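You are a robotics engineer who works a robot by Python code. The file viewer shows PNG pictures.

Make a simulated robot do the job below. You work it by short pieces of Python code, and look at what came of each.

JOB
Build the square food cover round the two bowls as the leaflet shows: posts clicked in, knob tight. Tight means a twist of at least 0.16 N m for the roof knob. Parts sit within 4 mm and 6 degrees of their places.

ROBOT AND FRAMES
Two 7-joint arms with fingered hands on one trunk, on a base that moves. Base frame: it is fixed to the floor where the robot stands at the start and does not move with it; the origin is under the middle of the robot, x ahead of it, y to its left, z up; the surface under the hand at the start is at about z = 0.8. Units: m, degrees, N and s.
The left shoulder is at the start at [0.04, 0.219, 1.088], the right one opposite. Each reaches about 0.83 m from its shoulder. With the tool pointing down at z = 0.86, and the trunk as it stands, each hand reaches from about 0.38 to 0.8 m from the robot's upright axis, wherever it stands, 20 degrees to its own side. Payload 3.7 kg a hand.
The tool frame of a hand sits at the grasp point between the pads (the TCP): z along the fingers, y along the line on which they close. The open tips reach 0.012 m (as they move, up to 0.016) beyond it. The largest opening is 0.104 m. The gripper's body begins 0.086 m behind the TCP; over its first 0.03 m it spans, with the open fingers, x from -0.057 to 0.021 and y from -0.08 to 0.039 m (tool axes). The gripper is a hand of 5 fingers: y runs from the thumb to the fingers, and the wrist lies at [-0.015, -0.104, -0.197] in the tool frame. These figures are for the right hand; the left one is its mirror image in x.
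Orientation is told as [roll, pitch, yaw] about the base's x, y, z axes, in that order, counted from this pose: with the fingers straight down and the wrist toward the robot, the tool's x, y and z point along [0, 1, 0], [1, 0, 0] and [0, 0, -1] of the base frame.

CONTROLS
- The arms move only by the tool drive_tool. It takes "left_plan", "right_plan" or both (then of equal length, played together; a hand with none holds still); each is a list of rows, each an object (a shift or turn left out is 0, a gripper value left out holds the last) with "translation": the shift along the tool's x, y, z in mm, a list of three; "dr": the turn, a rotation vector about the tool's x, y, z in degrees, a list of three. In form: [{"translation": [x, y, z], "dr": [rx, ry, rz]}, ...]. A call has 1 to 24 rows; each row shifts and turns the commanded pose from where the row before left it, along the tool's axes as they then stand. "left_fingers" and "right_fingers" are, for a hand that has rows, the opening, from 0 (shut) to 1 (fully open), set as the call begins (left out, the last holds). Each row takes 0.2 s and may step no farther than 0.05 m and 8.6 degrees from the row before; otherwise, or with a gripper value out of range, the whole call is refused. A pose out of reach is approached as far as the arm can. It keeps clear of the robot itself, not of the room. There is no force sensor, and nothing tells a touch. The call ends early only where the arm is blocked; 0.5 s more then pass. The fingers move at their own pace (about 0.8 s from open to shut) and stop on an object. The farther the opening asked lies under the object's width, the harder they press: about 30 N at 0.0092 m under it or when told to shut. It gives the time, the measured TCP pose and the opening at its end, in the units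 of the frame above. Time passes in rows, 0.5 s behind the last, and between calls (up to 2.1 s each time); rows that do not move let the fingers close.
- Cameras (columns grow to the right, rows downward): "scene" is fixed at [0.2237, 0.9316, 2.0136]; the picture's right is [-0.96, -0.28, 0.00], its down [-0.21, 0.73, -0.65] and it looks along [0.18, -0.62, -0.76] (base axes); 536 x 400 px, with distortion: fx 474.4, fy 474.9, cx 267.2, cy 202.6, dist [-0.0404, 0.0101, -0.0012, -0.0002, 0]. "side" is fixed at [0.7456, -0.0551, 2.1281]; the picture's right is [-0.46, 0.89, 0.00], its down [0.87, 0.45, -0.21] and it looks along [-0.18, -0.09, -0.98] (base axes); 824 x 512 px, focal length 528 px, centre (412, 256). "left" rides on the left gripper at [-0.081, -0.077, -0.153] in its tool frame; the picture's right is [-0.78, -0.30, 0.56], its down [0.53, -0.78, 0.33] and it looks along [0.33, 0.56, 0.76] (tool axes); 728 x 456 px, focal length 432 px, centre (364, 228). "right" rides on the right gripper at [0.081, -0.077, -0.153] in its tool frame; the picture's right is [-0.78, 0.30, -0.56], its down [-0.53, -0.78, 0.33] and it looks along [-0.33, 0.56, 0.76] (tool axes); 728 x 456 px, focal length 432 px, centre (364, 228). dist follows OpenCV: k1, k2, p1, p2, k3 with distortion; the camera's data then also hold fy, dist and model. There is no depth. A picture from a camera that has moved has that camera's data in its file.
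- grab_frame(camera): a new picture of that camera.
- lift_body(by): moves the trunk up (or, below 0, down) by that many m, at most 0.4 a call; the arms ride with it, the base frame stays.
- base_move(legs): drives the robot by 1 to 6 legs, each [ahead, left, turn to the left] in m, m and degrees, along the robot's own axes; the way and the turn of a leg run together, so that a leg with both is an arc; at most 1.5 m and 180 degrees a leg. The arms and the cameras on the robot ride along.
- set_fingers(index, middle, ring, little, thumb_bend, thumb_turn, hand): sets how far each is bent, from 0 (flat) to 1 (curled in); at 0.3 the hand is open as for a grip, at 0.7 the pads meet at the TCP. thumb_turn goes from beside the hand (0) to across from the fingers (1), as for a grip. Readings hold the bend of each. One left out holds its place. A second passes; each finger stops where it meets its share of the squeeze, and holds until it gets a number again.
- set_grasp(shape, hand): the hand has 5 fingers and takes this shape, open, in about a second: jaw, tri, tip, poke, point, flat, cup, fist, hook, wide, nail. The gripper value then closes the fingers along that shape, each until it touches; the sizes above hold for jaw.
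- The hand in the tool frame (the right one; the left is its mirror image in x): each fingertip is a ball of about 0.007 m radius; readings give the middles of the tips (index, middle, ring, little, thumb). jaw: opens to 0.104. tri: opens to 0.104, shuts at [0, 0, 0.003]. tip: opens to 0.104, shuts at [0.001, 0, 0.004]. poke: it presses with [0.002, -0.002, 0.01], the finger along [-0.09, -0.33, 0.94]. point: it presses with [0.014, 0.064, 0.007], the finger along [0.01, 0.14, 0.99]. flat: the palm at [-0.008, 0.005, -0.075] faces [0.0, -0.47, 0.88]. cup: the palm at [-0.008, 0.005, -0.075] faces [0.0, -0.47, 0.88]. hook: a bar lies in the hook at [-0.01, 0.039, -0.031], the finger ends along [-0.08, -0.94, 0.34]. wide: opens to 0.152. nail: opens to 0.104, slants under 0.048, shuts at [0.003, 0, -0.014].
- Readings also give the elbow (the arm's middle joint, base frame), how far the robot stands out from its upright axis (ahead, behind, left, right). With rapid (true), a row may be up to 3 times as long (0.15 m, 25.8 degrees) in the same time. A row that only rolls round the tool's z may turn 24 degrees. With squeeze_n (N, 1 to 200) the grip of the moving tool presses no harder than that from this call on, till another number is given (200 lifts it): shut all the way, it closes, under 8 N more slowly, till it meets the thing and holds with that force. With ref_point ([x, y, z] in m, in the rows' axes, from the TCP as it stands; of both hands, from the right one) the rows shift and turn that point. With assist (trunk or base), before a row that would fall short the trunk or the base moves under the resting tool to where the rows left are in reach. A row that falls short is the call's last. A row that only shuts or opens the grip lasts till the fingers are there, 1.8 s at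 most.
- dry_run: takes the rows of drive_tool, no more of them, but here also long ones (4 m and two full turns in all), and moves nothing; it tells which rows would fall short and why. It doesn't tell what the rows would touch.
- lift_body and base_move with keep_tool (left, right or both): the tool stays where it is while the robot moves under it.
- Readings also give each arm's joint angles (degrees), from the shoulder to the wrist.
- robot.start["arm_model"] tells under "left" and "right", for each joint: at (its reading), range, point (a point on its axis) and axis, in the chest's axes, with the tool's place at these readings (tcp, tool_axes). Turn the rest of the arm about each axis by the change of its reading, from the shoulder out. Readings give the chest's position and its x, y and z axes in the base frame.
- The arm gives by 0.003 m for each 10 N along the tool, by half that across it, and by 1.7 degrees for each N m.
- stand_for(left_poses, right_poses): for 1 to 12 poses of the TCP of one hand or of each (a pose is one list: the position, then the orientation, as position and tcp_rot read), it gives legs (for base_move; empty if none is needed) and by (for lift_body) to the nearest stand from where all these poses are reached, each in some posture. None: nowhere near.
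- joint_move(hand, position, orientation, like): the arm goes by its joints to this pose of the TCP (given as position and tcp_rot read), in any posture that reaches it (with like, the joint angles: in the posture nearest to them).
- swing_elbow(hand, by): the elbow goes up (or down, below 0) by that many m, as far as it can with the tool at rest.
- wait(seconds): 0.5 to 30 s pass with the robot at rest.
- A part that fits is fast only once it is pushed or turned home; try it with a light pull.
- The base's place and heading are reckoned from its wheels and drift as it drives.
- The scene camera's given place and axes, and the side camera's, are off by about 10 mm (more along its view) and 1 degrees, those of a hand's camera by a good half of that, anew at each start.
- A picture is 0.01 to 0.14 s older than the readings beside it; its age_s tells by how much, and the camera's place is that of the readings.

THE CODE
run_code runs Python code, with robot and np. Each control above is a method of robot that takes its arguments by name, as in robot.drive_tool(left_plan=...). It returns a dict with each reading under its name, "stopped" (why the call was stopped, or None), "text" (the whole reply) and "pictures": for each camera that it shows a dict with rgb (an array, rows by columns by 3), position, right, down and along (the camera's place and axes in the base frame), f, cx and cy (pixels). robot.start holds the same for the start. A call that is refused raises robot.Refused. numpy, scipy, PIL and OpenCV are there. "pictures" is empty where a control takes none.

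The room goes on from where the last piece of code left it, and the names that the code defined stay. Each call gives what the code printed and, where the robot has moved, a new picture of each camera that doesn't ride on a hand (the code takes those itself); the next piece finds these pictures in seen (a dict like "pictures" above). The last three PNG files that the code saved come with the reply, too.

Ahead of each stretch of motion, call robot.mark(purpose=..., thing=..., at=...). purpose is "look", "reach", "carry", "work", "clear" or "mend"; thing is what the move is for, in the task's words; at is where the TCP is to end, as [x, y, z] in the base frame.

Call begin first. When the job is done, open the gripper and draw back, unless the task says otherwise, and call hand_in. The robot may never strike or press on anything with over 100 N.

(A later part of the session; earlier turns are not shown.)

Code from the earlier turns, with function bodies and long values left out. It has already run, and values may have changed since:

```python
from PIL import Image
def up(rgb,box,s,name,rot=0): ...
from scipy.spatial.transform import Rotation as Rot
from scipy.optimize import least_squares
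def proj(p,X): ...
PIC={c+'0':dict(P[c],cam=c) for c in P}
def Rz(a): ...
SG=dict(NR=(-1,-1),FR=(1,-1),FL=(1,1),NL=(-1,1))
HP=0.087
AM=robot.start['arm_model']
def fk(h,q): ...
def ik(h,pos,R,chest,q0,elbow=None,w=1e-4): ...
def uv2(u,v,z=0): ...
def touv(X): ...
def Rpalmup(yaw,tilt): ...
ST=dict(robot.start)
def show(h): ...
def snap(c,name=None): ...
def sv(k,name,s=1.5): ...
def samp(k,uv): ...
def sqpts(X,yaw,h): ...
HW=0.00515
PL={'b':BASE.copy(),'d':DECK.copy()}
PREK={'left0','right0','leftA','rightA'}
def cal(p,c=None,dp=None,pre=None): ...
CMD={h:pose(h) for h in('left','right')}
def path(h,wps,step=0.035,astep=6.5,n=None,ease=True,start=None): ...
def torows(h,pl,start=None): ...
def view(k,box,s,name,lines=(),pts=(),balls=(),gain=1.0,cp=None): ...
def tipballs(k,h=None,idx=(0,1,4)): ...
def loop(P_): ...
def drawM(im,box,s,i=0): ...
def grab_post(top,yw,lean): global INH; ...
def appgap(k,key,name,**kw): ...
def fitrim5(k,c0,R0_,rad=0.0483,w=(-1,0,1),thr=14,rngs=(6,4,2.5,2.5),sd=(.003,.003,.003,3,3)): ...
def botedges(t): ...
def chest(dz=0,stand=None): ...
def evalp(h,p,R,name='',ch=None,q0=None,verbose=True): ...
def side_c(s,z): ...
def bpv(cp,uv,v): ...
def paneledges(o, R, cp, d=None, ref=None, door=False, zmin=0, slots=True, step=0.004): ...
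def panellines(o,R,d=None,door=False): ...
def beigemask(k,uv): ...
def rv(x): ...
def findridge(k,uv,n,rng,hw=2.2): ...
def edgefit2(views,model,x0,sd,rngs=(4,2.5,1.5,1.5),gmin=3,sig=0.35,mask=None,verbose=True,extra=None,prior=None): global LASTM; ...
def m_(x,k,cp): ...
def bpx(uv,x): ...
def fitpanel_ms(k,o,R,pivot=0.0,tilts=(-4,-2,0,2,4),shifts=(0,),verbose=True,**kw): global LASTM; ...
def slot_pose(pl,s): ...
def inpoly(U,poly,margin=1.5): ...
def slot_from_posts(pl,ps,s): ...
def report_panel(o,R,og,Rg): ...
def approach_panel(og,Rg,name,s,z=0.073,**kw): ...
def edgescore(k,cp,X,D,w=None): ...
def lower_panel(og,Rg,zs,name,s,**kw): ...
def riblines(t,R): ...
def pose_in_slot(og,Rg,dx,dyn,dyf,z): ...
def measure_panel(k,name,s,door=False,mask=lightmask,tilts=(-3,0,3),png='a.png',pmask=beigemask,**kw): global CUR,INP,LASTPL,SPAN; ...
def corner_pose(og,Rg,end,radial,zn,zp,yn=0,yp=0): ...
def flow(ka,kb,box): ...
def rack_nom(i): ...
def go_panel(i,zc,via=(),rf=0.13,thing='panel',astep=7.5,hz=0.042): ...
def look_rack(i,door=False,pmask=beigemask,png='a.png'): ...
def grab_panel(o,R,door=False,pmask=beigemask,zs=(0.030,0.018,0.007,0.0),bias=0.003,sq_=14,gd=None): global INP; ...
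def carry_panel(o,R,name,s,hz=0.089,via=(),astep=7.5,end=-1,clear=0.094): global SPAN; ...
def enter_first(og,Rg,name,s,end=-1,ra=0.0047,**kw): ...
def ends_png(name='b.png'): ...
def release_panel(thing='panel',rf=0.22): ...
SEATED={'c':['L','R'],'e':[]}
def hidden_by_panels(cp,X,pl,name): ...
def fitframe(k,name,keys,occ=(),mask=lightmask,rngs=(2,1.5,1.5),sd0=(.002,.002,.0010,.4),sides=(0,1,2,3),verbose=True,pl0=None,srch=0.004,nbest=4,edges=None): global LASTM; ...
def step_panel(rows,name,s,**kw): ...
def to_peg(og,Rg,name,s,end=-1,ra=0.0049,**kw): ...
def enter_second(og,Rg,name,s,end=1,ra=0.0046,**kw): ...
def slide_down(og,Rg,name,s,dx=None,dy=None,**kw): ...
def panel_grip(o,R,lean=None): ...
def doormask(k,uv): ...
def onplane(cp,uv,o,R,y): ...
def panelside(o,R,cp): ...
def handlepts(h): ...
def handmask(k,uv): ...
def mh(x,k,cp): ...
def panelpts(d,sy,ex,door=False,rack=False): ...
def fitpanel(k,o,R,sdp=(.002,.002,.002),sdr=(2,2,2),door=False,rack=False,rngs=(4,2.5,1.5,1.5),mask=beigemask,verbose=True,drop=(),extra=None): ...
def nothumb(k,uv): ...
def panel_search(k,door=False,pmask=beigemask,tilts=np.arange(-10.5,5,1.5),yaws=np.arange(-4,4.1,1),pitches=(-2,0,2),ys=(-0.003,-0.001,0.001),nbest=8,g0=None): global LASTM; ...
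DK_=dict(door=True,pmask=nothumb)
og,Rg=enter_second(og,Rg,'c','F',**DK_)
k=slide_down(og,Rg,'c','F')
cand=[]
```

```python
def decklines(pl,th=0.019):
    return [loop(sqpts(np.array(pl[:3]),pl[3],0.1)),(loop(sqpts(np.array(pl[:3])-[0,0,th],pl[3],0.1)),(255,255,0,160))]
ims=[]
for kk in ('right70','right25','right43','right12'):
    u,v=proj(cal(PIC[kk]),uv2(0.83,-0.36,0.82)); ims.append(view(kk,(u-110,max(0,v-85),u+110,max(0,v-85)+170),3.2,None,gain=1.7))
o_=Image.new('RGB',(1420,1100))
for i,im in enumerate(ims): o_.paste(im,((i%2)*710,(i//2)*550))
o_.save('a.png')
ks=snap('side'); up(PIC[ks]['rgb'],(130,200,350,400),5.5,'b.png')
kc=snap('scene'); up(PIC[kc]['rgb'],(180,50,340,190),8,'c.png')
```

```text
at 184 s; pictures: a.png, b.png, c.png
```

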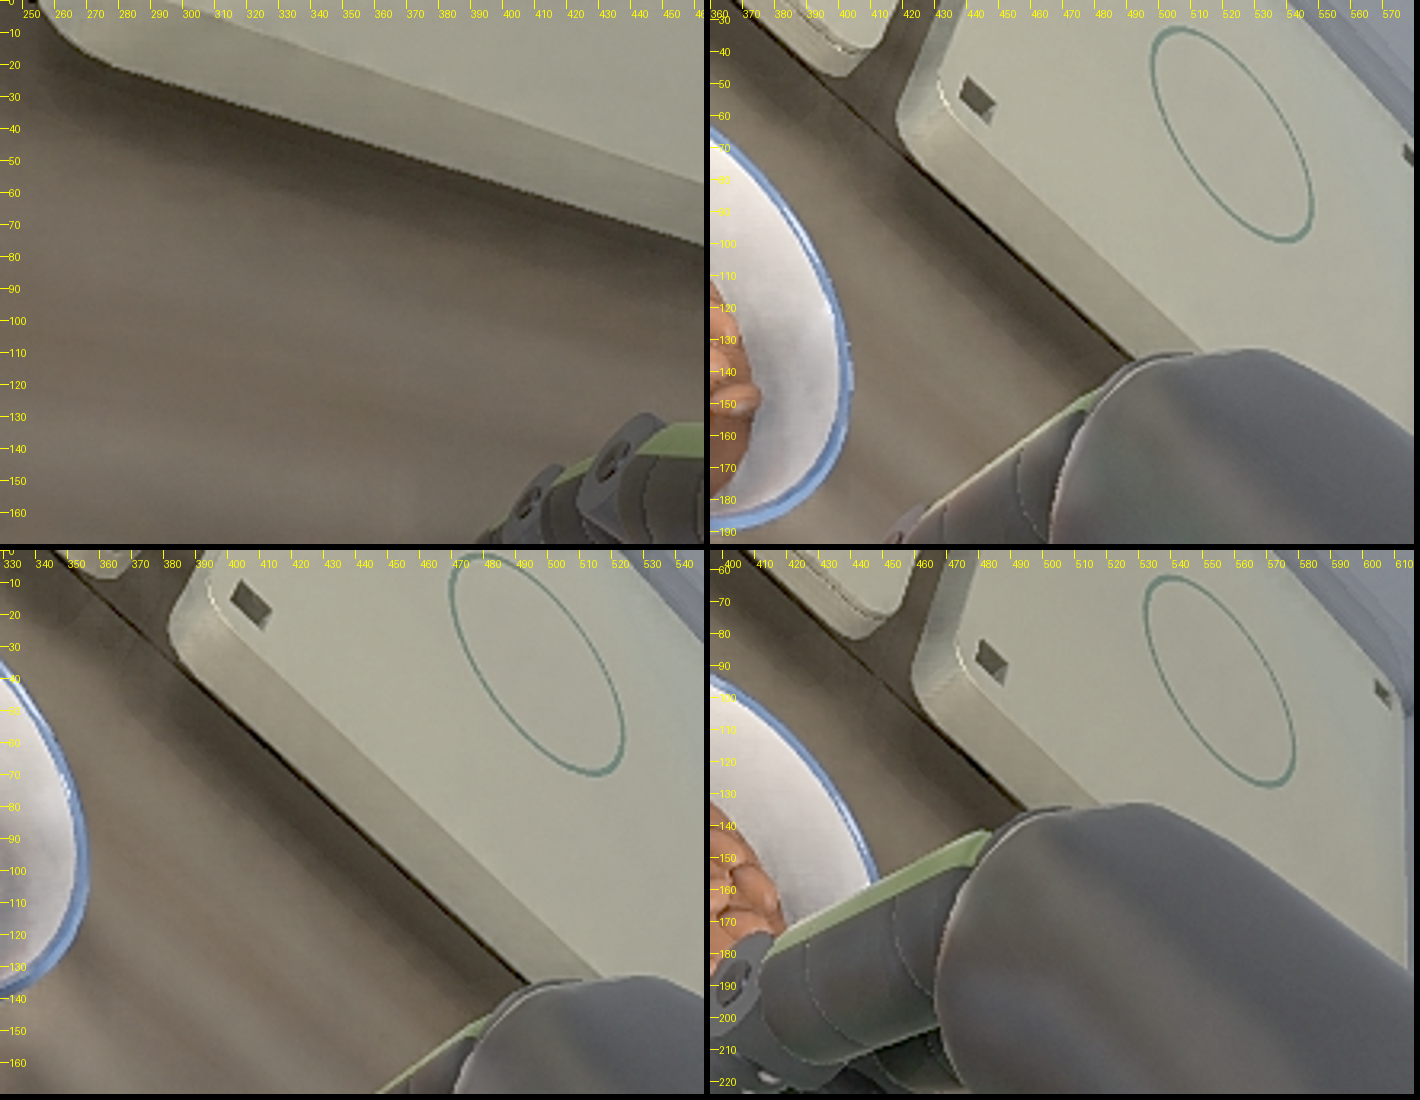

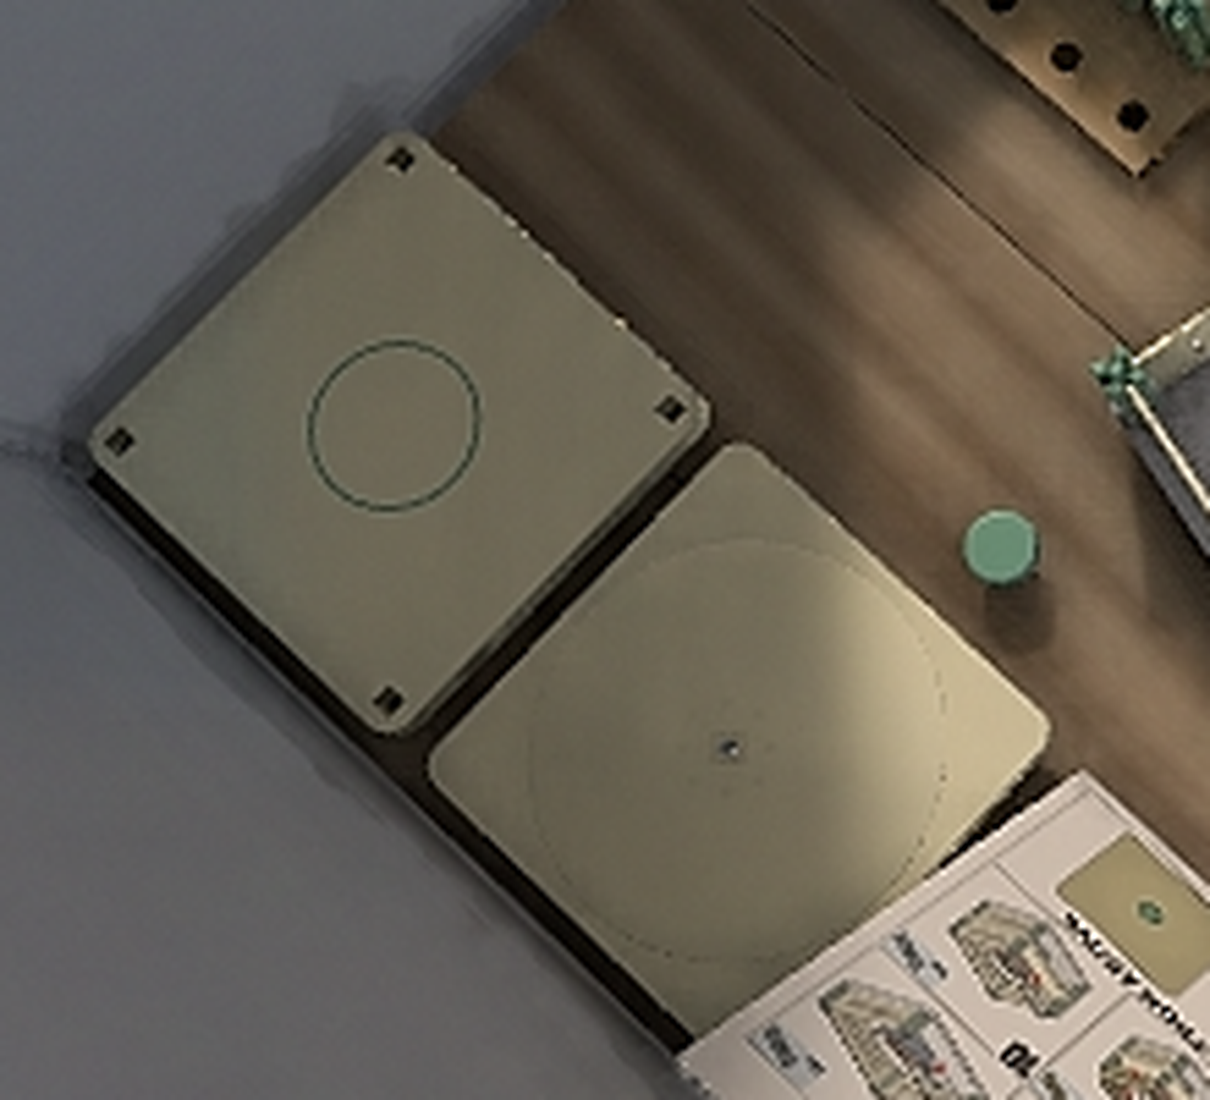

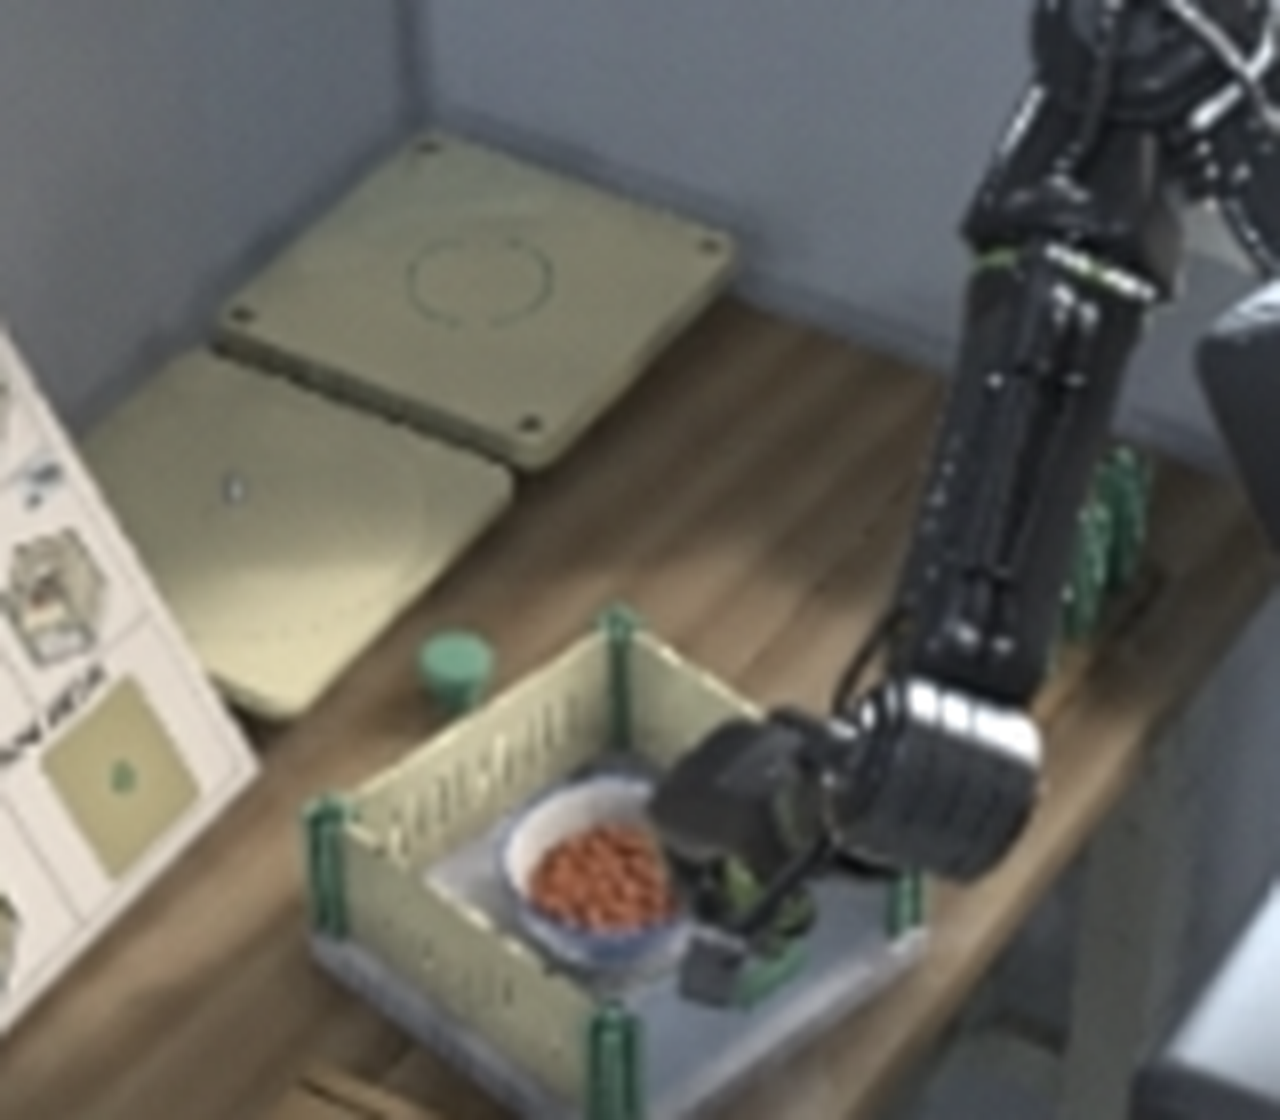

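```python
def deckpts(th,cam_local,ps=0.1,ring=True,holes=True,bottom=True,rr=0.0385):
    A=[];D=[];tag=[]
    for i in range(4):
        M=Rz(90*i); n=M@[1,0,0]; vis=n@cam_local>ps
        for t in np.linspace(-0.086,0.086,30):
            A.append(M@[ps,t,0]);D.append(M@[0,1,0]);tag.append('topin' if vis else 'top')
            if vis and bottom: A.append(M@[ps,t,-th]);D.append(M@[0,1,0]);tag.append('bot')
    if holes:
        for n in SG:
            c=np.array([SG[n][0]*HP,SG[n][1]*HP,0])
            for i in range(4):
                M=Rz(90*i)
                for t in np.linspace(-0.0034,0.0034,4): A.append(c+M@[HW+0.00005,t,0]);D.append(M@[0,1,0]);tag.append('hole')
    if ring:
        for a in np.linspace(0,2*np.pi,48,endpoint=False): A.append([rr*np.cos(a),rr*np.sin(a),0]);D.append([-np.sin(a),np.cos(a),0]);tag.append('ring')
    return np.array(A),np.array(D,float),np.array(tag)
def olivemask(k,uv):
    ok=np.zeros(len(uv),bool)
    for o in [(3,0),(-3,0),(0,3),(0,-3)]:
        V=samp(k,uv+o)+1e-3; r,g,b=V.T; ok|=(r>62)&(g/r>0.92)&(g/r<1.06)&(b/r>0.6)&(b/r<0.93)
    return ok
keysD=['right25','right43','right12','right70','right72','right54','right69','right63','right65','right19']
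keysD=[k_ for k_ in keysD if k_ in PIC]; V=[(k_,cal(PIC[k_])) for k_ in keysD]; vi={k_:i for i,k_ in enumerate(keysD)}; d0=PL['d'].copy()
print([(k_,k_ in PREK) for k_ in keysD])
def md(x,k,cp):
    R=Rz(d0[3]+x[3]); A,D,tag=deckpts(0.019+x[4],Rz(-d0[3])@(cp['position']-d0[:3]),ps=0.1+x[5],rr=0.0385+x[6]); j=7+3*vi[k]
    return d0[:3]+x[:3]+x[j:j+3]+A@R.T,D@R.T,tag=='ring'
x,cv,sc=edgefit2(V,md,np.zeros(7+3*len(V)),[.003,.003,.003,1,.004,.001,.001]+[.001]*3*len(V),mask=olivemask,rngs=(5,3,2,1.5))
print(d0[:3]+x[:3],touv(d0[:3]+x[:3]),d0[3]+x[3],'th',0.019+x[4],'ps',0.1+x[5],'rr',0.0385+x[6],cv[:7].round(4),(x[7:]*1000).round(1))
ims=[]
for kk in ('right70','right25','right63','right12'):
    u,v=proj(cal(PIC[kk]),uv2(0.85,-0.36,0.83)); box=(int(u-130),int(max(0,v-100)),int(u+130),int(max(0,v-100)+200)); im=view(kk,box,2.7,None,gain=1.5); drawM(im,box,2.7,vi[kk]); ims.append(im)
o_=Image.new('RGB',(1420,1100))
for i,im in enumerate(ims): o_.paste(im,((i%2)*710,(i//2)*550))
o_.save('a.png')
```

```text
[('right25', False), ('right43', False), ('right12', False), ('right70', False), ('right72', False), ('right54', False), ('right69', False), ('right63', False), ('right65', False), ('right19', False)]
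  fit: n 3080 used 1426 inl 1364 medres px 0.14
[ 0.7853 -0.6096  0.8419] [ 0.9129 -0.3935  0.8419] -15.020324165444237 th 0.015564358359281437 ps 0.100145523461789 rr 0.03709962727439212 [0.0003 0.0003 0.0003 0.0164 0.     0.     0.    ] [-0.7 -0.2  0.2 -0.4 -0.4 -0.5  0.3 -0.   0.3  0.4  0.1 -0.9  0.8  0.7 -0.  -1.  -0.4  0.6  0.3  0.3 -0.6 -0.2  0.4  0.4  0.3 -0.6  0.9  0.   0.
 -0.5]
at 184 s; pictures: a.png
```

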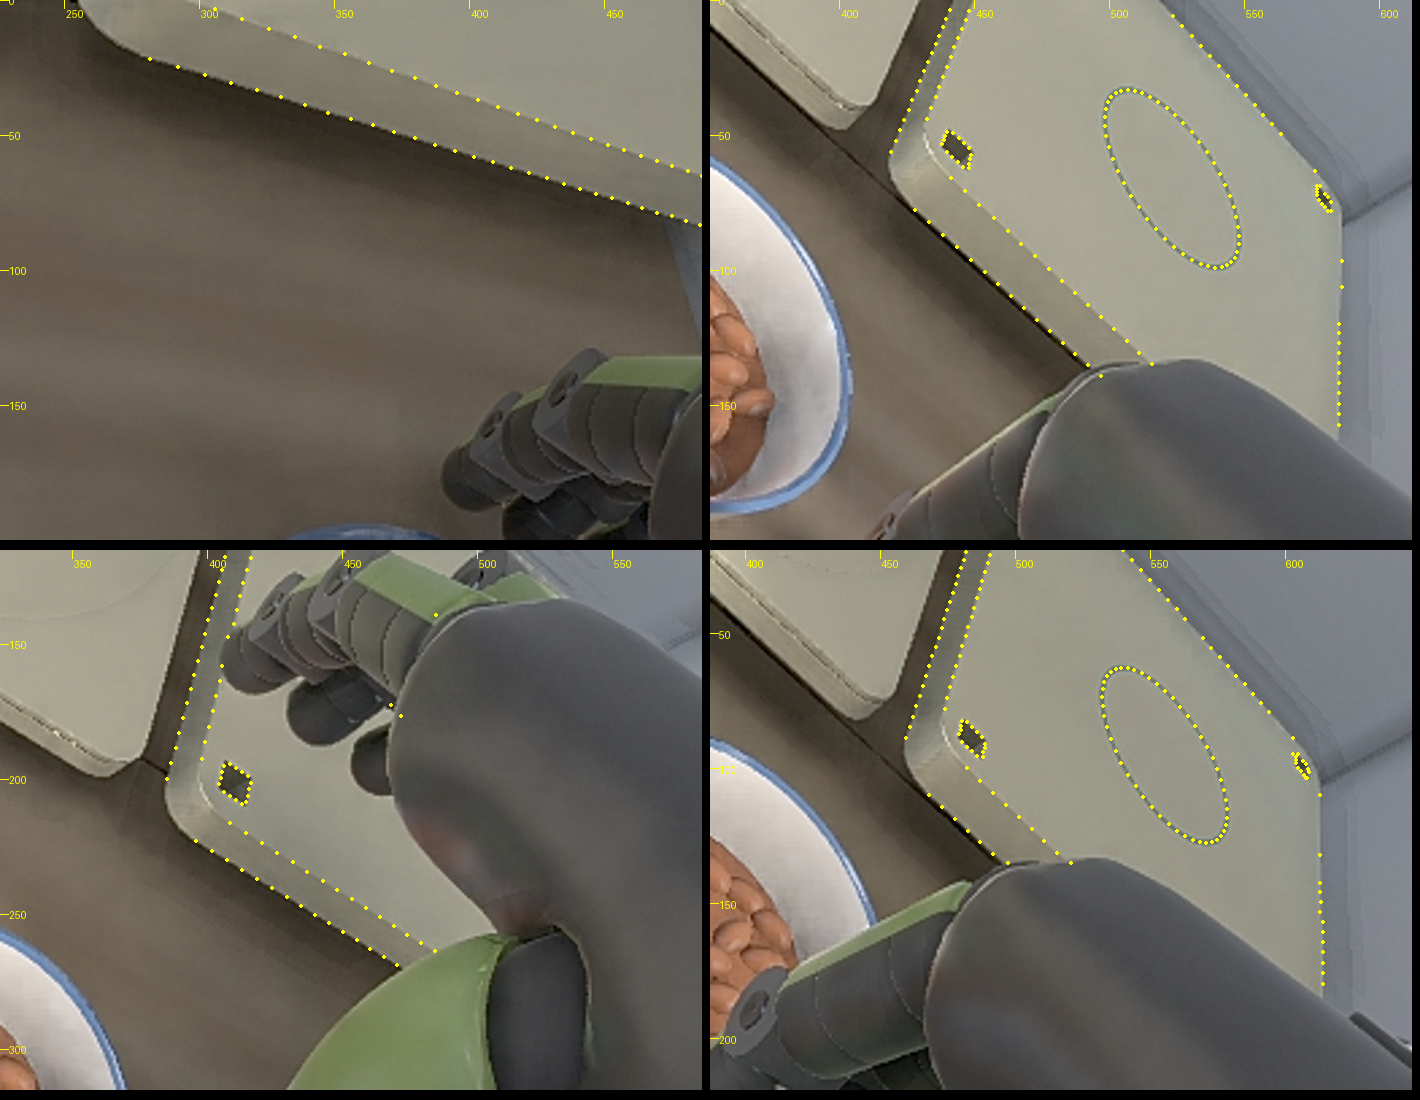

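```python
PL['d']=np.r_[d0[:3]+x[:3],d0[3]+x[3]]; DTH=0.0158; DRR=0.0371
L_=[(kk,p_['st']['right_shape'],p_['st']['right_bend'][0],p_['st']['right_bend'][4]) for kk,p_ in PIC.items() if p_['cam']=='right']
seen_={}
for kk,sh,b,t in L_: seen_.setdefault((sh,round(b,2)),kk)
print(seen_)
```

```text
{('jaw', 0.3): 'right0', ('tri', 0.58): 'rightC', ('tri', 0.6): 'right10', ('tri', 0.66): 'right13', ('tri', 0.64): 'right14', ('tri', 0.65): 'right16', ('tip', 0.34): 'right22', ('tip', 0.47): 'right24', ('tip', 0.6): 'right25', ('tip', 0.69): 'right26', ('tip', 0.49): 'right31', ('tip', 0.55): 'right36', ('tip', 0.64): 'right37', ('tip', 0.53): 'right41', ('tip', 0.65): 'right44', ('tip', 0.67): 'right45', ('tip', 0.66): 'right47', ('tip', 0.68): 'right48', ('tip', 0.7): 'right49', ('tip', 0.54): 'right54', ('tip', 0.59): 'right56', ('wide', 0.16): 'right63', ('wide', 0.25): 'right65', ('wide', 0.38): 'right66', ('wide', 0.39): 'right73', ('wide', 0.28): 'right78', ('tri', 0.3): 'right80', ('tri', 0.68): 'right83', ('tri', 0.7): 'right85', ('tri', 0.61): 'right95', ('tip', 0.32): 'right96', ('tip', 0.56): 'right103', ('tri', 0.31): 'right104', ('tri', 0.67): 'right105', ('tri', 0.62): 'right122'}
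at 184 s; pictures: none, as the robot has not moved
```

```python
ks_=['right80','right73','right24','right41','rightC','right122']
o_=Image.new('RGB',(1500,1000))
for i,kk in enumerate(ks_):
    im=view(kk,(335,140,460,265),4,None,gain=1.7,balls=tipballs(kk,idx=(0,))); o_.paste(im,((i%3)*500,(i//3)*500)); print(kk,PIC[kk]['st']['right_shape'],PIC[kk]['st']['right_bend'][0],PIC[kk]['st']['right_fingertips'][0])
o_.save('a.png')
```

```text
right80 tri 0.3 [0.0094, 0.0597, 0.0027]
right73 wide 0.39 [0.006, 0.0487, 0.0029]
right24 tip 0.47 [0.0, 0.0361, 0.0041]
right41 tip 0.53 [0.0004, 0.0273, 0.0044]
rightC tri 0.58 [0.0082, 0.0237, 0.004]
right122 tri 0.62 [0.0091, 0.0173, 0.0042]
at 184 s; pictures: a.png
```

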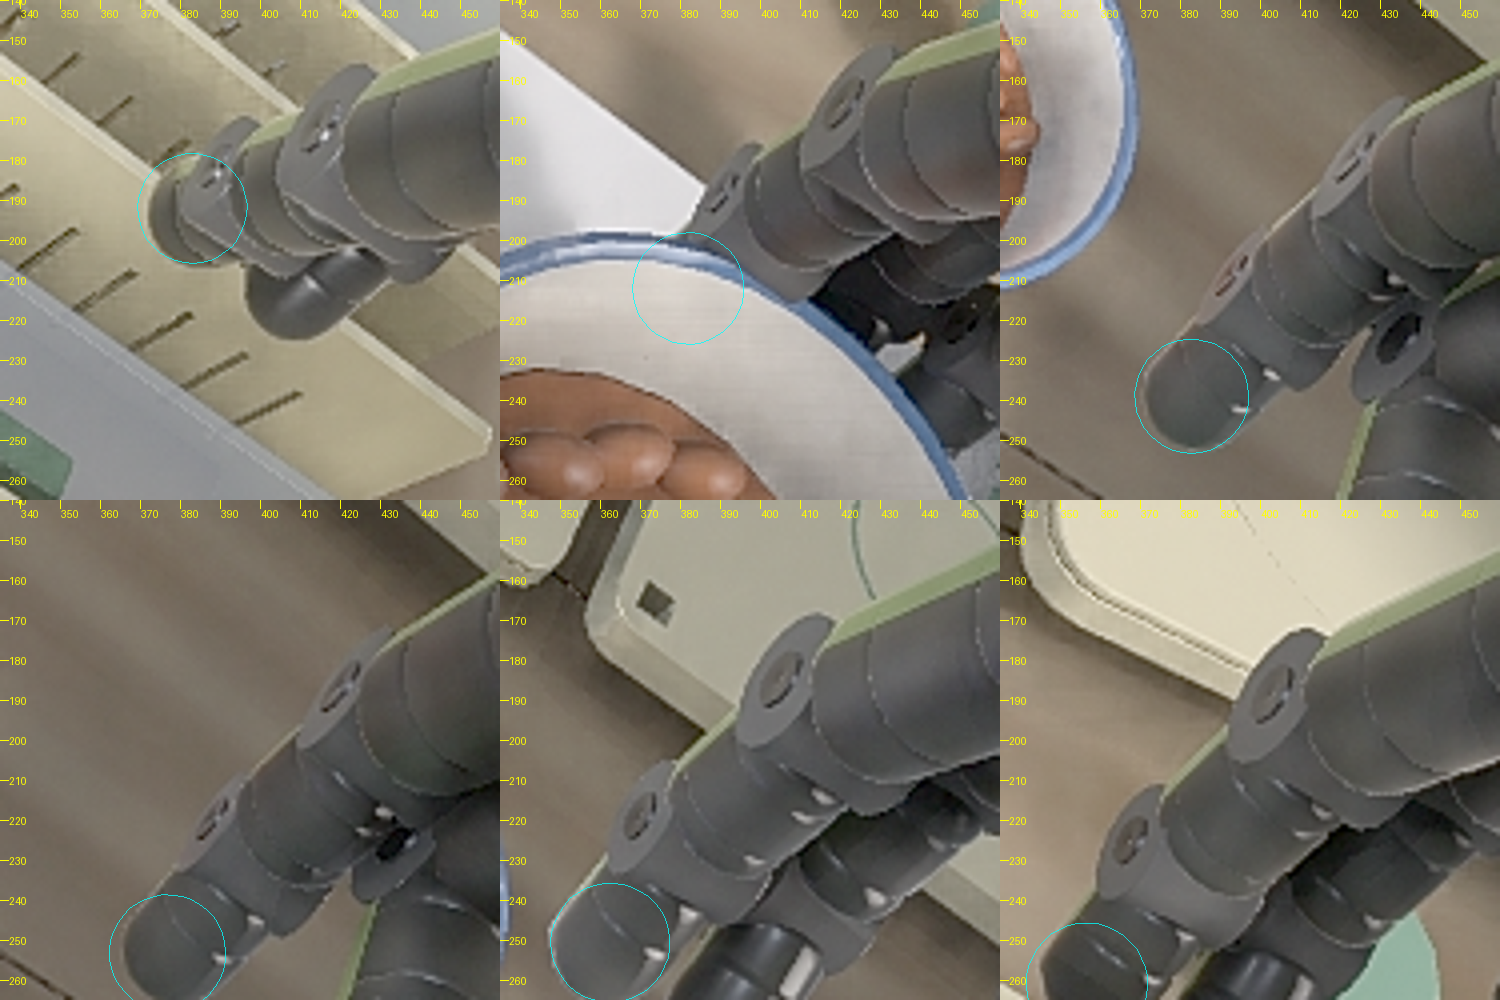

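```python
obs={'right80':((387.5,184),(414,173)),'right73':((390.5,187),(421,165)),'right24':((393,209),(423,181)),'right41':((388.5,220),(420.5,187)),'rightC':((370,220),(405,185)),'right122':((367.5,225),(403,188))}
for kk,(dip,pip) in obs.items():
    t=np.array(PIC[kk]['st']['right_fingertips'][0]); xm=0.014
    # finger plane runs from the tip toward the knuckle at x~0.014
    d=bpx(dip,t[0]+0.15*(xm-t[0])+0.0072); q=bpx(pip,t[0]+0.45*(xm-t[0])+0.008); t=t*1000
    print(kk,PIC[kk]['st']['right_bend'][0],'tip',t[1:].round(1),'dip',d[1:],'pip',q[1:],'len',np.linalg.norm(d[1:]-t[1:]).round(1),np.linalg.norm(q[1:]-d[1:]).round(1),'ang',np.degrees(np.arctan2(d[1]-t[1],t[2]-d[2])).round(1),np.degrees(np.arctan2(q[1]-d[1],d[2]-q[2])).round(1))
```

```text
right80 0.3 tip [59.7  2.7] dip [ 48.7 -15.9] pip [ 39.  -40.7] len 21.6 26.6 ang -30.6 -21.4
right73 0.39 tip [48.7  2.9] dip [ 50.1 -14. ] pip [ 45.1 -40.9] len 17.0 27.4 ang 4.7 -10.5
right24 0.47 tip [36.1  4.1] dip [ 40.3 -13.8] pip [ 38.7 -40.6] len 18.4 26.8 ang 13.2 -3.4
right41 0.53 tip [27.3  4.4] dip [ 33.5 -13.8] pip [ 35.2 -40.5] len 19.2 26.8 ang 18.8 3.6
rightC 0.58 tip [23.7  4. ] dip [30.7 -9.5] pip [ 35.8 -35.4] len 15.2 26.4 ang 27.4 11.1
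right122 0.62 tip [17.3  4.2] dip [ 26.8 -10.6] pip [ 33.7 -35.6] len 17.6 25.9 ang 32.7 15.4
at 184 s; pictures: none, as the robot has not moved
```

```python
FT=np.array([-0.003,0.0400,0.0035])   # fingertip-centre line in the tool at bend 0.44
def deck_tool(pl,depth,below,yawo,alpha,tilt=0,side=0.0):
    # pl: deck top centre + yaw; hand comes in over the deck's local -x edge
    Rd=Rz(pl[3])@rv([0,tilt,0]); Rt=Rd@Rpalmup(yawo,alpha)
    tip=np.array(pl[:3])+Rd@[-0.1+depth,side,-DTH-below]
    return tip-Rt@FT,Rt
pd=PL['d']; pe=np.r_[PL['c'][:2],0.82+0.070+DTH,PL['c'][3]+90]
q0=np.array([60,40,-80,80,100,-30,-100.])
for nm,(p,R) in dict(pre=deck_tool(pd,-0.02,0.0095,-6,5),grip=deck_tool(pd,0.03,0.0095,-6,5),lift=deck_tool(pd+[0,0,0.11,0],0.03,0.0095,-6,5),
    over=deck_tool(pe+[0,0,0.05,0],0.03,0.007,-6,5),tilt=deck_tool(pe+[0,0,0.01,0],0.03,0.007,-6,5,tilt=6),end=deck_tool(pe,0.0,0.007,-6,15)).items():
    for q_ in (q0,np.array([60,40,-60,80,-60,40,60.])):
        q,e,m=evalp('right',p,R,nm,q0=q_)
    print('    cam',touv(p+R@[0.081,-0.077,-0.153]).round(3),'tcp',touv(p).round(3))
```

```text
right pre        e=  0.3 margin   13 (J7) [  82   59 -120   60   89   -8 -159] elbow [ 0.36 -0.33  1.14] wrist [ 0.61 -0.36  0.98]
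right pre        e=  0.0 margin   58 (J4) [  58   61  -78   60 -105   21   13] elbow [ 0.34 -0.33  1.09] wrist [ 0.61 -0.36  0.98]
    cam [ 0.639 -0.459  0.947] tcp [ 0.793 -0.395  0.857]
right grip       e= 10.9 margin    1 (J7) [  71   51  -99   45   90  -16 -171] elbow [ 0.39 -0.3   1.1 ] wrist [ 0.65 -0.35  0.98]
right grip       e=  0.0 margin   37 (J4) [ 62  49 -75  39 -89  24 -10] elbow [ 0.39 -0.29  1.07] wrist [ 0.66 -0.36  0.98]
    cam [ 0.689 -0.46   0.947] tcp [ 0.843 -0.396  0.857]
right lift       e=  3.1 margin    1 (J7) [  86   58 -102   55   90  -28 -171] elbow [ 0.37 -0.32  1.16] wrist [ 0.66 -0.36  1.09]
right lift       e=  0.0 margin   52 (J4) [ 73  58 -78  54 -99  35   5] elbow [ 0.37 -0.32  1.12] wrist [ 0.66 -0.36  1.09]
    cam [ 0.689 -0.46   1.057] tcp [ 0.843 -0.396  0.967]
right over       e=  0.0 margin   35 (J3) [  96   81 -112  102  -45   49  -72] elbow [ 0.26 -0.37  1.17] wrist [ 0.53 -0.29  1.09]
right over       e=  0.0 margin   42 (J4) [ 45  80 -53 102 -56  56 -65] elbow [ 0.25 -0.37  1.13] wrist [ 0.53 -0.29  1.09]
    cam [ 0.633 -0.284  1.063] tcp [ 0.607 -0.119  0.973]
right tilt       e= 84.9 margin    1 (J3) [ 115   75 -146  122   56  -16 -171] elbow [ 0.28 -0.37  1.2 ] wrist [ 0.46 -0.19  1.05]
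right tilt       e=  0.0 margin   42 (J4) [ 46  78 -57 102 -65  56 -60] elbow [ 0.26 -0.37  1.12] wrist [ 0.53 -0.27  1.08]
    cam [ 0.636 -0.272  1.046] tcp [ 0.608 -0.117  0.94 ]
right end        e= 92.2 margin    1 (J3) [ 114   76 -146  122   55  -20 -171] elbow [ 0.28 -0.37  1.19] wrist [ 0.46 -0.2   1.04]
right end        e=  0.0 margin   44 (J4) [ 47  79 -60 100 -66  58 -62] elbow [ 0.25 -0.37  1.13] wrist [ 0.53 -0.29  1.07]
    cam [ 0.634 -0.29   1.037] tcp [ 0.602 -0.142  0.923]
at 184 s; pictures: none, as the robot has not moved
```

```python
for yo in (-12,-6,0,6):
  for al in (5,):
    for nm,(p,R) in dict(pre=deck_tool(pd,-0.02,0.0095,yo,al),grip=deck_tool(pd,0.03,0.0095,yo,al),lift=deck_tool(pd+[0,0,0.11,0],0.03,0.0095,yo,al)).items():
        evalp('right',p,R,f'{nm} {yo}',q0=np.array([50,50,-50,45,110,-30,150.]))
for nm,(p,R) in dict(over=deck_tool(pe+[0,0,0.05,0],0.03,0.007,-6,5),end=deck_tool(pe,0.0,0.007,-6,15)).items(): evalp('right',p,R,nm,q0=np.array([45,80,-53,102,124,-56,115.]))
# hand clearance points in tool frame
HPTS=np.array([[0,0.045,0.01],[0,-0.045,0.01],[0.081,-0.077,-0.153],[-0.05,0.04,-0.04],[0.02,0.04,-0.08],[-0.015,-0.104,-0.197]])
def jsim(qa,qb,h='right',n=12):
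    cp_,cR=chest()
    for t in np.linspace(0,1,n):
        q=qa+(qb-qa)*t; p,R,pts=fk(h,q); p=cp_+cR@p; R=cR@R; P_=np.array([touv(p+R@x) for x in HPTS]); pts=pts@cR.T+cp_
        print(round(t,2),'tcp',touv(p).round(3),'minz',P_[:,2].min().round(3),'minv',P_[:,1].min().round(3),'cam',P_[2].round(3),'elbow',touv(pts[3]).round(2))
p,R=CMD['right']; qa,_,_=ik('right',p+[0,0,0.07],R,chest(),np.array(ST['right_joint angles']))
pp,Rp=deck_tool(pd+[0,0,0.07,0],-0.05,0.0095,-10,12,side=0.03)
qb,e,m=evalp('right',pp,Rp,'prepre',q0=np.array([58,61,-78,60,-105,21,13.])); print(qa.round())
jsim(qa,qb)
```

```text
right pre -12    e=  0.0 margin   33 (J2) [ 43  10  49  62   4 -59 139] elbow [ 0.41 -0.13  0.95] wrist [ 0.61 -0.34  0.98]
right grip -12   e=  0.0 margin   33 (J7) [ 53  13  51  43  -3 -49 139] elbow [ 0.44 -0.15  1.  ] wrist [ 0.66 -0.34  0.98]
right lift -12   e=  0.0 margin   32 (J2) [ 61   9  53  57 -13 -65 139] elbow [ 0.47 -0.13  1.03] wrist [ 0.66 -0.34  1.09]
right pre -6     e=  0.0 margin   32 (J7) [ 38  18  37  60  18 -61 140] elbow [ 0.38 -0.17  0.95] wrist [ 0.61 -0.36  0.98]
right grip -6    e=  0.0 margin   31 (J7) [ 48  23  29  39  20 -50 141] elbow [ 0.42 -0.19  0.99] wrist [ 0.66 -0.36  0.98]
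right lift -6    e=  0.0 margin   32 (J7) [ 57  16  43  54   1 -68 140] elbow [ 0.45 -0.16  1.02] wrist [ 0.66 -0.36  1.09]
right pre 0      e=  0.1 margin   25 (J7) [ 32  33  12  56  44 -54 147] elbow [ 0.35 -0.24  0.96] wrist [ 0.61 -0.38  0.98]
right grip 0     e=  0.0 margin   30 (J7) [ 67  48 -90  33 126 -24 142] elbow [ 0.4  -0.28  1.08] wrist [ 0.66 -0.38  0.98]
right lift 0     e=  0.0 margin   29 (J7) [ 53  27  24  50  23 -68 143] elbow [ 0.42 -0.21  1.02] wrist [ 0.66 -0.38  1.09]
right pre 6      e=  0.0 margin   31 (J7) [ 59  60 -79  50 119 -24 141] elbow [ 0.34 -0.33  1.09] wrist [ 0.61 -0.4   0.98]
right grip 6     e=  0.1 margin   19 (J4) [ 60  42 -52  21 104 -38 127] elbow [ 0.41 -0.26  1.06] wrist [ 0.66 -0.4   0.98]
right lift 6     e=  0.0 margin   24 (J7) [ 55  45 -18  44  64 -57 148] elbow [ 0.39 -0.28  1.06] wrist [ 0.66 -0.4   1.09]
right over       e=  0.0 margin   40 (J5) [ 45  80 -53 102 124 -56 115] elbow [ 0.25 -0.37  1.13] wrist [ 0.53 -0.29  1.09]
right end        e=  0.0 margin   44 (J4) [ 45  78 -56 100 113 -59 118] elbow [ 0.25 -0.37  1.12] wrist [ 0.53 -0.29  1.07]
right prepre     e=  0.0 margin   46 (J5) [  63   68  -72   79 -118   44   30] elbow [ 0.31 -0.35  1.12] wrist [ 0.6  -0.32  1.07]
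[ 111.   34. -121.  136.   56.  -94.  114.]
0.0 tcp [ 0.539 -0.025  0.947] minz 0.934 minv -0.071 cam [0.484 0.109 1.069] elbow [ 0.45 -0.23  1.26]
0.09 tcp [0.604 0.028 0.961] minz 0.942 minv -0.021 cam [0.503 0.123 1.09 ] elbow [ 0.44 -0.24  1.24]
0.18 tcp [0.661 0.062 0.995] minz 0.967 minv 0.015 cam [0.518 0.122 1.103] elbow [ 0.44 -0.25  1.22]
0.27 tcp [0.707 0.076 1.035] minz 1.0 minv 0.004 cam [0.533 0.109 1.103] elbow [ 0.43 -0.27  1.2 ]
0.36 tcp [0.739 0.074 1.07 ] minz 1.032 minv -0.019 cam [0.551 0.082 1.088] elbow [ 0.42 -0.28  1.18]
0.45 tcp [0.762 0.058 1.091] minz 1.056 minv -0.049 cam [0.575 0.043 1.063] elbow [ 0.41 -0.29  1.17]
0.55 tcp [0.778 0.031 1.092] minz 1.033 minv -0.085 cam [ 0.603 -0.012  1.033] elbow [ 0.4  -0.3   1.15]
0.64 tcp [ 0.791 -0.009  1.073] minz 1.007 minv -0.125 cam [ 0.63  -0.083  1.007] elbow [ 0.38 -0.31  1.14]
0.73 tcp [ 0.802 -0.066  1.038] minz 0.991 minv -0.17 cam [ 0.649 -0.167  0.991] elbow [ 0.37 -0.32  1.13]
0.82 tcp [ 0.807 -0.146  0.995] minz 0.959 minv -0.258 cam [ 0.655 -0.258  0.99 ] elbow [ 0.35 -0.33  1.12]
0.91 tcp [ 0.798 -0.247  0.953] minz 0.912 minv -0.345 cam [ 0.644 -0.345  1.005] elbow [ 0.33 -0.34  1.12]
1.0 tcp [ 0.767 -0.366  0.926] minz 0.88 minv -0.421 cam [ 0.621 -0.421  1.034] elbow [ 0.31 -0.35  1.12]
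at 184 s; pictures: none, as the robot has not moved
```

```python
def jrows(qa,qb,n,h='right',ease=False):
    cp_,cR=chest(); out=[]
    for t in np.arange(1,n+1)/n:
        p,R,_=fk(h,qa+(qb-qa)*t); out.append((cp_+cR@p,cR@R))
    return out
tail=[deck_tool(pd,-0.02,0.0095,-7,5),deck_tool(pd,0.03,0.0095,-7,5),deck_tool(pd+[-0.02,0.005,0.11,0],0.03,0.0095,-7,5),deck_tool(np.r_[uv2(0.78,-0.27,0.96),15],0.03,0.0095,-7,5),deck_tool(pe+[0,0,0.05,0],0.03,0.007,-7,5),deck_tool(pe,0.0,0.007,-7,15)]
p,R=CMD['right']
long_=[(p+[0,0,0.07],R)]+jrows(qa,qb,14)+tail
print(robot.dry_run(right_plan=torows('right',long_))['text'][:900])
# short way: roll the other way round
Rt=tail[0][1]; rvv=Rot.from_matrix(Rt@R.T).as_rotvec(degrees=True); print(rvv,np.linalg.norm(rvv))
for sgn in (0,1):
    r_=rvv if sgn==0 else rvv*(1-360/np.linalg.norm(rvv))
    short=[(p+[0,0,0.07],R)]+[((1-t)*(p+[0,0,0.09])+t*pp+[0,0,0.08*np.sin(np.pi*t)],rv(r_*t)@R) for t in np.arange(1,11)/10]+tail
    print(sgn,robot.dry_run(right_plan=torows('right',short))['text'][:700])
```

```text
every row is in reach
right fingertips at the last pose, as now bent (base frame): [[0.556, -0.29, 0.917], [0.54, -0.281, 0.917], [0.49, -0.323, 0.944], [0.479, -0.32, 0.947], [0.549, -0.284, 0.929]]
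[-103.4821   67.3767  124.644 ] 175.4545145521855
0 every row is in reach
right fingertips at the last pose, as now bent (base frame): [[0.556, -0.29, 0.917], [0.54, -0.281, 0.917], [0.49, -0.323, 0.944], [0.479, -0.32, 0.947], [0.549, -0.284, 0.93]]
1 every row is in reach
right fingertips at the last pose, as now bent (base frame): [[0.556, -0.29, 0.917], [0.54, -0.281, 0.917], [0.49, -0.324, 0.944], [0.479, -0.321, 0.947], [0.549, -0.284, 0.929]]
at 184 s; pictures: scene, side
```

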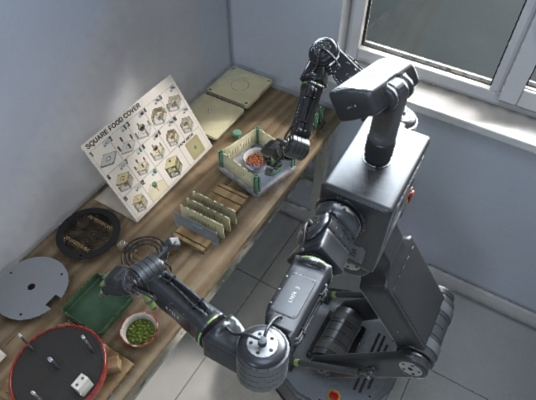

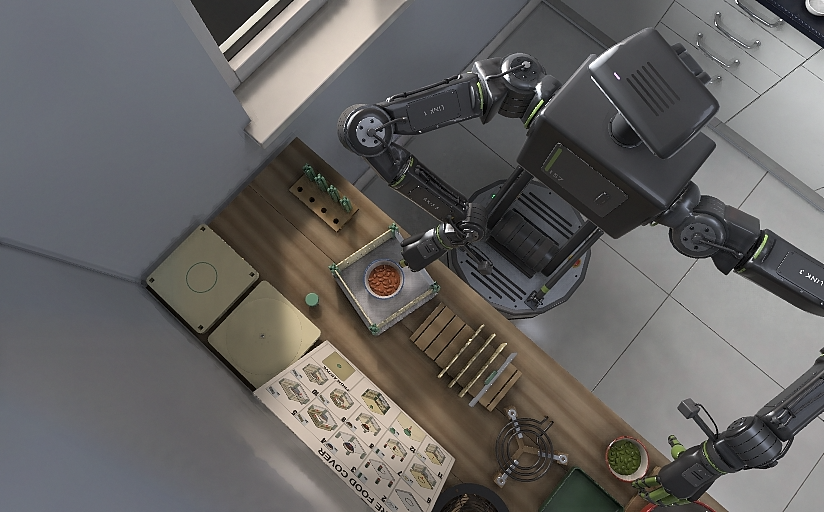

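```python
def simpath(pl,h='right',q0=None,every=2,start=None):
    q=np.array(ST[h+'_joint angles']) if q0 is None else q0; rg=np.array(AM[h]['range']); cp_,cR=chest(); out=[]
    for i,(p,R) in enumerate(pl):
        pos=cR.T@(p-cp_); Rl=cR.T@R; qp=q.copy()
        def f(q):
            pp_,Rq,_=fk(h,q); m=np.minimum(q-rg[:,0],rg[:,1]-q)
            return np.r_[pp_-pos,0.2*Rot.from_matrix(Rq@Rl.T).as_rotvec(),2e-3*np.radians(q-qp),1e-4*np.clip(30-m,0,None)**2/100]
        s=least_squares(f,np.clip(q,rg[:,0]+1.1,rg[:,1]-1.1),bounds=(rg[:,0]+1,rg[:,1]-1),max_nfev=40); q=s.x; pts=fk(h,q)[2]@cR.T+cp_
        H_=HPTS*([1,1,1] if h=='right' else [-1,1,1]); P_=np.array([touv(p+R@x) for x in H_])
        if i%every==0 or i==len(pl)-1: print(i,'e',round(np.linalg.norm(s.fun[:6])*1000,1),q.round().astype(int),'tcp',touv(p).round(3),'minz',P_[:,2].min().round(3),'cam',P_[2].round(3),'wrist',P_[5].round(2),'elbow',touv(pts[3]).round(2))
    return q
p,R=CMD['right']; pre=deck_tool(pd,-0.02,0.0095,-7,5)
rvv=Rot.from_matrix(pp[1] if False else Rp@R.T).as_rotvec(degrees=True); print(rvv,np.linalg.norm(rvv))
W=[(p+[0,0,0.05],R)]+[(uv2(*x),rv(rvv*t)@R) for x,t in (((0.58,-0.03,0.97),0.15),((0.67,-0.07,1.0),0.42),((0.74,-0.17,0.99),0.7))]+[(pp,Rp),pre]
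pl=path('right',W,astep=8.0,step=0.04); print(len(pl)); q=simpath(pl)
```

```text
[-93.6953  66.8205 130.7126] 174.15387896949008
27
0 e 0.0 [ 105   32 -126  134   49  -92  118] tcp [ 0.539 -0.025  0.902] minz 0.889 cam [0.484 0.109 1.024] wrist [0.43 0.04 1.09] elbow [ 0.46 -0.22  1.23]
2 e 0.0 [ 113   32 -124  134   56  -91  105] tcp [ 0.548 -0.026  0.949] minz 0.937 cam [0.48  0.112 1.059] wrist [0.44 0.04 1.13] elbow [ 0.45 -0.22  1.27]
4 e 0.0 [ 117   31 -125  128   58  -87   85] tcp [ 0.579 -0.03   0.969] minz 0.96 cam [0.489 0.109 1.061] wrist [0.47 0.05 1.15] elbow [ 0.45 -0.21  1.29]
6 e 0.0 [ 119   30 -126  124   57  -82   66] tcp [ 0.608 -0.038  0.984] minz 0.971 cam [0.496 0.095 1.06 ] wrist [0.49 0.04 1.16] elbow [ 0.44 -0.21  1.3 ]
8 e 0.0 [ 120   30 -128  119   56  -77   47] tcp [ 0.64  -0.051  0.995] minz 0.978 cam [0.506 0.068 1.058] wrist [0.52 0.04 1.16] elbow [ 0.44 -0.21  1.3 ]
10 e 0.0 [ 120   32 -130  115   54  -72   28] tcp [ 0.668 -0.069  1.   ] minz 0.978 cam [0.516 0.031 1.053] wrist [0.54 0.02 1.16] elbow [ 0.44 -0.21  1.3 ]
12 e 0.0 [ 119   35 -131  112   52  -67   10] tcp [ 0.694 -0.092  0.999] minz 0.972 cam [ 0.527 -0.017  1.048] wrist [ 0.56 -0.    1.15] elbow [ 0.43 -0.23  1.29]
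14 e 0.0 [ 117   39 -132  109   49  -61  -11] tcp [ 0.719 -0.123  0.996] minz 0.963 cam [ 0.542 -0.075  1.045] wrist [ 0.57 -0.04  1.14] elbow [ 0.42 -0.25  1.28]
16 e 0.0 [ 116   45 -133  106   48  -55  -32] tcp [ 0.738 -0.162  0.991] minz 0.954 cam [ 0.558 -0.141  1.046] wrist [ 0.59 -0.08  1.13] elbow [ 0.41 -0.28  1.26]
18 e 0.0 [ 115   53 -133  103   49  -48  -57] tcp [ 0.748 -0.213  0.983] minz 0.942 cam [ 0.57  -0.219  1.049] wrist [ 0.59 -0.14  1.12] elbow [ 0.38 -0.31  1.25]
20 e 0.0 [ 112   61 -133   96   53  -40  -86] tcp [ 0.755 -0.278  0.967] minz 0.923 cam [ 0.586 -0.307  1.047] wrist [ 0.59 -0.22  1.11] elbow [ 0.35 -0.33  1.22]
22 e 0.0 [ 108   65 -132   86   65  -31 -119] tcp [ 0.762 -0.34   0.943] minz 0.897 cam [ 0.607 -0.388  1.04 ] wrist [ 0.6  -0.29  1.08] elbow [ 0.34 -0.34  1.21]
24 e 0.0 [  97   63 -130   73   74  -19 -140] tcp [ 0.776 -0.381  0.902] minz 0.856 cam [ 0.626 -0.439  1.002] wrist [ 0.6  -0.34  1.04] elbow [ 0.35 -0.34  1.18]
26 e 0.1 [  85   58 -128   60   83   -6 -149] tcp [ 0.793 -0.395  0.857] minz 0.811 cam [ 0.637 -0.457  0.947] wrist [ 0.61 -0.36  0.98] elbow [ 0.37 -0.32  1.15]
at 184 s; pictures: none, as the robot has not moved
```

```python
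def jdev(qa,qb,h='right'):
    cp_,cR=chest(); P_=np.array([cp_+cR@fk(h,qa+(qb-qa)*t)[0] for t in np.linspace(0,1,21)]); d=P_[-1]-P_[0]; d/=np.linalg.norm(d); e=P_-P_[0]
    return np.linalg.norm(e-np.outer(e@d,d),axis=1).max().round(3),(min(P_[0,2],P_[-1,2])-P_[:,2].min()).round(3)
for qa_ in ([113,32,-124,134,56,-91,105],[117,31,-125,128,58,-87,85],[119,30,-126,124,57,-82,66],[120,30,-128,119,56,-77,47],[119,35,-131,112,52,-67,10]):
    print(qa_,jdev(np.array(qa_,float),qb))
pp2,Rp2=deck_tool(pd+[0,0,0.06,0],-0.05,0.0095,-7,10,side=0.05)
qb2,e,m=evalp('right',pp2,Rp2,'pp2',q0=qb)
for qa_ in ([113,32,-124,134,56,-91,105],[119,30,-126,124,57,-82,66],[120,30,-128,119,56,-77,47]): print(jdev(np.array(qa_,float),qb2))
jsim(np.array([120,30,-128,119,56,-77,47.]),qb2)
```

```text
[113, 32, -124, 134, 56, -91, 105] (np.float64(0.275), np.float64(0.0))
[117, 31, -125, 128, 58, -87, 85] (np.float64(0.261), np.float64(0.0))
[119, 30, -126, 124, 57, -82, 66] (np.float64(0.241), np.float64(0.0))
[120, 30, -128, 119, 56, -77, 47] (np.float64(0.217), np.float64(0.0))
[119, 35, -131, 112, 52, -67, 10] (np.float64(0.17), np.float64(0.0))
right pp2        e=  0.0 margin   44 (J5) [  61   68  -73   82 -120   40   32] elbow [ 0.31 -0.35  1.11] wrist [ 0.59 -0.31  1.05]
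(np.float64(0.267), np.float64(0.0))
(np.float64(0.232), np.float64(0.0))
(np.float64(0.208), np.float64(0.0))
0.0 tcp [ 0.64  -0.049  0.995] minz 0.978 minv -0.076 cam [0.505 0.069 1.057] elbow [ 0.44 -0.21  1.3 ]
0.09 tcp [ 0.698 -0.006  1.008] minz 1.001 minv -0.04 cam [0.533 0.072 1.058] elbow [ 0.44 -0.22  1.28]
0.18 tcp [0.743 0.025 1.036] minz 1.021 minv -0.013 cam [0.559 0.066 1.058] elbow [ 0.44 -0.24  1.25]
0.27 tcp [0.774 0.041 1.067] minz 1.049 minv -0.006 cam [0.585 0.049 1.053] elbow [ 0.44 -0.25  1.23]
0.36 tcp [0.793 0.043 1.091] minz 1.045 minv -0.03 cam [0.61  0.022 1.045] elbow [ 0.43 -0.27  1.2 ]
0.45 tcp [0.802 0.033 1.102] minz 1.032 minv -0.06 cam [ 0.634 -0.017  1.032] elbow [ 0.42 -0.28  1.18]
0.55 tcp [0.807 0.012 1.095] minz 1.018 minv -0.094 cam [ 0.653 -0.067  1.018] elbow [ 0.4  -0.3   1.16]
0.64 tcp [ 0.81  -0.022  1.07 ] minz 1.004 minv -0.132 cam [ 0.667 -0.127  1.004] elbow [ 0.39 -0.31  1.15]
0.73 tcp [ 0.811 -0.073  1.031] minz 0.988 minv -0.196 cam [ 0.672 -0.196  0.994] elbow [ 0.37 -0.32  1.13]
0.82 tcp [ 0.808 -0.144  0.985] minz 0.941 minv -0.269 cam [ 0.666 -0.269  0.992] elbow [ 0.35 -0.33  1.12]
0.91 tcp [ 0.795 -0.237  0.943] minz 0.9 minv -0.342 cam [ 0.648 -0.342  1.   ] elbow [ 0.33 -0.34  1.12]
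1.0 tcp [ 0.766 -0.346  0.917] minz 0.871 minv -0.408 cam [ 0.62  -0.408  1.019] elbow [ 0.31 -0.35  1.11]
at 184 s; pictures: none, as the robot has not moved
```

```python
import inspect
k1=snap('side'); k2=snap('scene'); k3=snap('right')
sv(k1,'a.png',1.6); sv(k2,'b.png',2); sv(k3,'c.png',1.5); show('right'); print(ST.keys())
```

```text
right t 184.3 pos [ 0.5146 -0.1581  0.8781] uv [ 0.5378 -0.0242  0.8781] rpy [-14.3, -4.0, -28.4] gap 0.0001 
   q [101.9, 30.2, -128.6, 132.2, 45.3, -91.9, 120.8] elbow uv [ 0.4655 -0.2101  1.2198] chest z 1.1721
   bend [0.7, 0.71, 1.0, 1.0, 0.7, 1.0] tips [[7.7, 5.3, 3.8], [-10.0, 5.9, 3.0], [-26.2, -4.3, -66.2], [-37.1, -5.7, -70.9], [-1.3, -6.9, 2.0]]
dict_keys(['stopped', 'text', 'clock', 'left_position', 'left_tcp_rot', 'left_finger_gap', 'left_shape', 'left_bend', 'left_fingertips', 'left_joint angles', 'left_elbow', 'right_position', 'right_tcp_rot', 'right_finger_gap', 'right_shape', 'right_bend', 'right_fingertips', 'right_joint angles', 'right_elbow', 'trunk travel left (down, up)', 'robot x, y, heading', 'stands out', 'chest position', 'chest axes', 'pictures', 'arm_model', 'taken', "right joints allow a turn about the tool's z of", 'right hand out of reach, approached as far as the arm can', "left joints allow a turn about the tool's z of"])
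at 184 s; pictures: a.png, b.png, c.png
```

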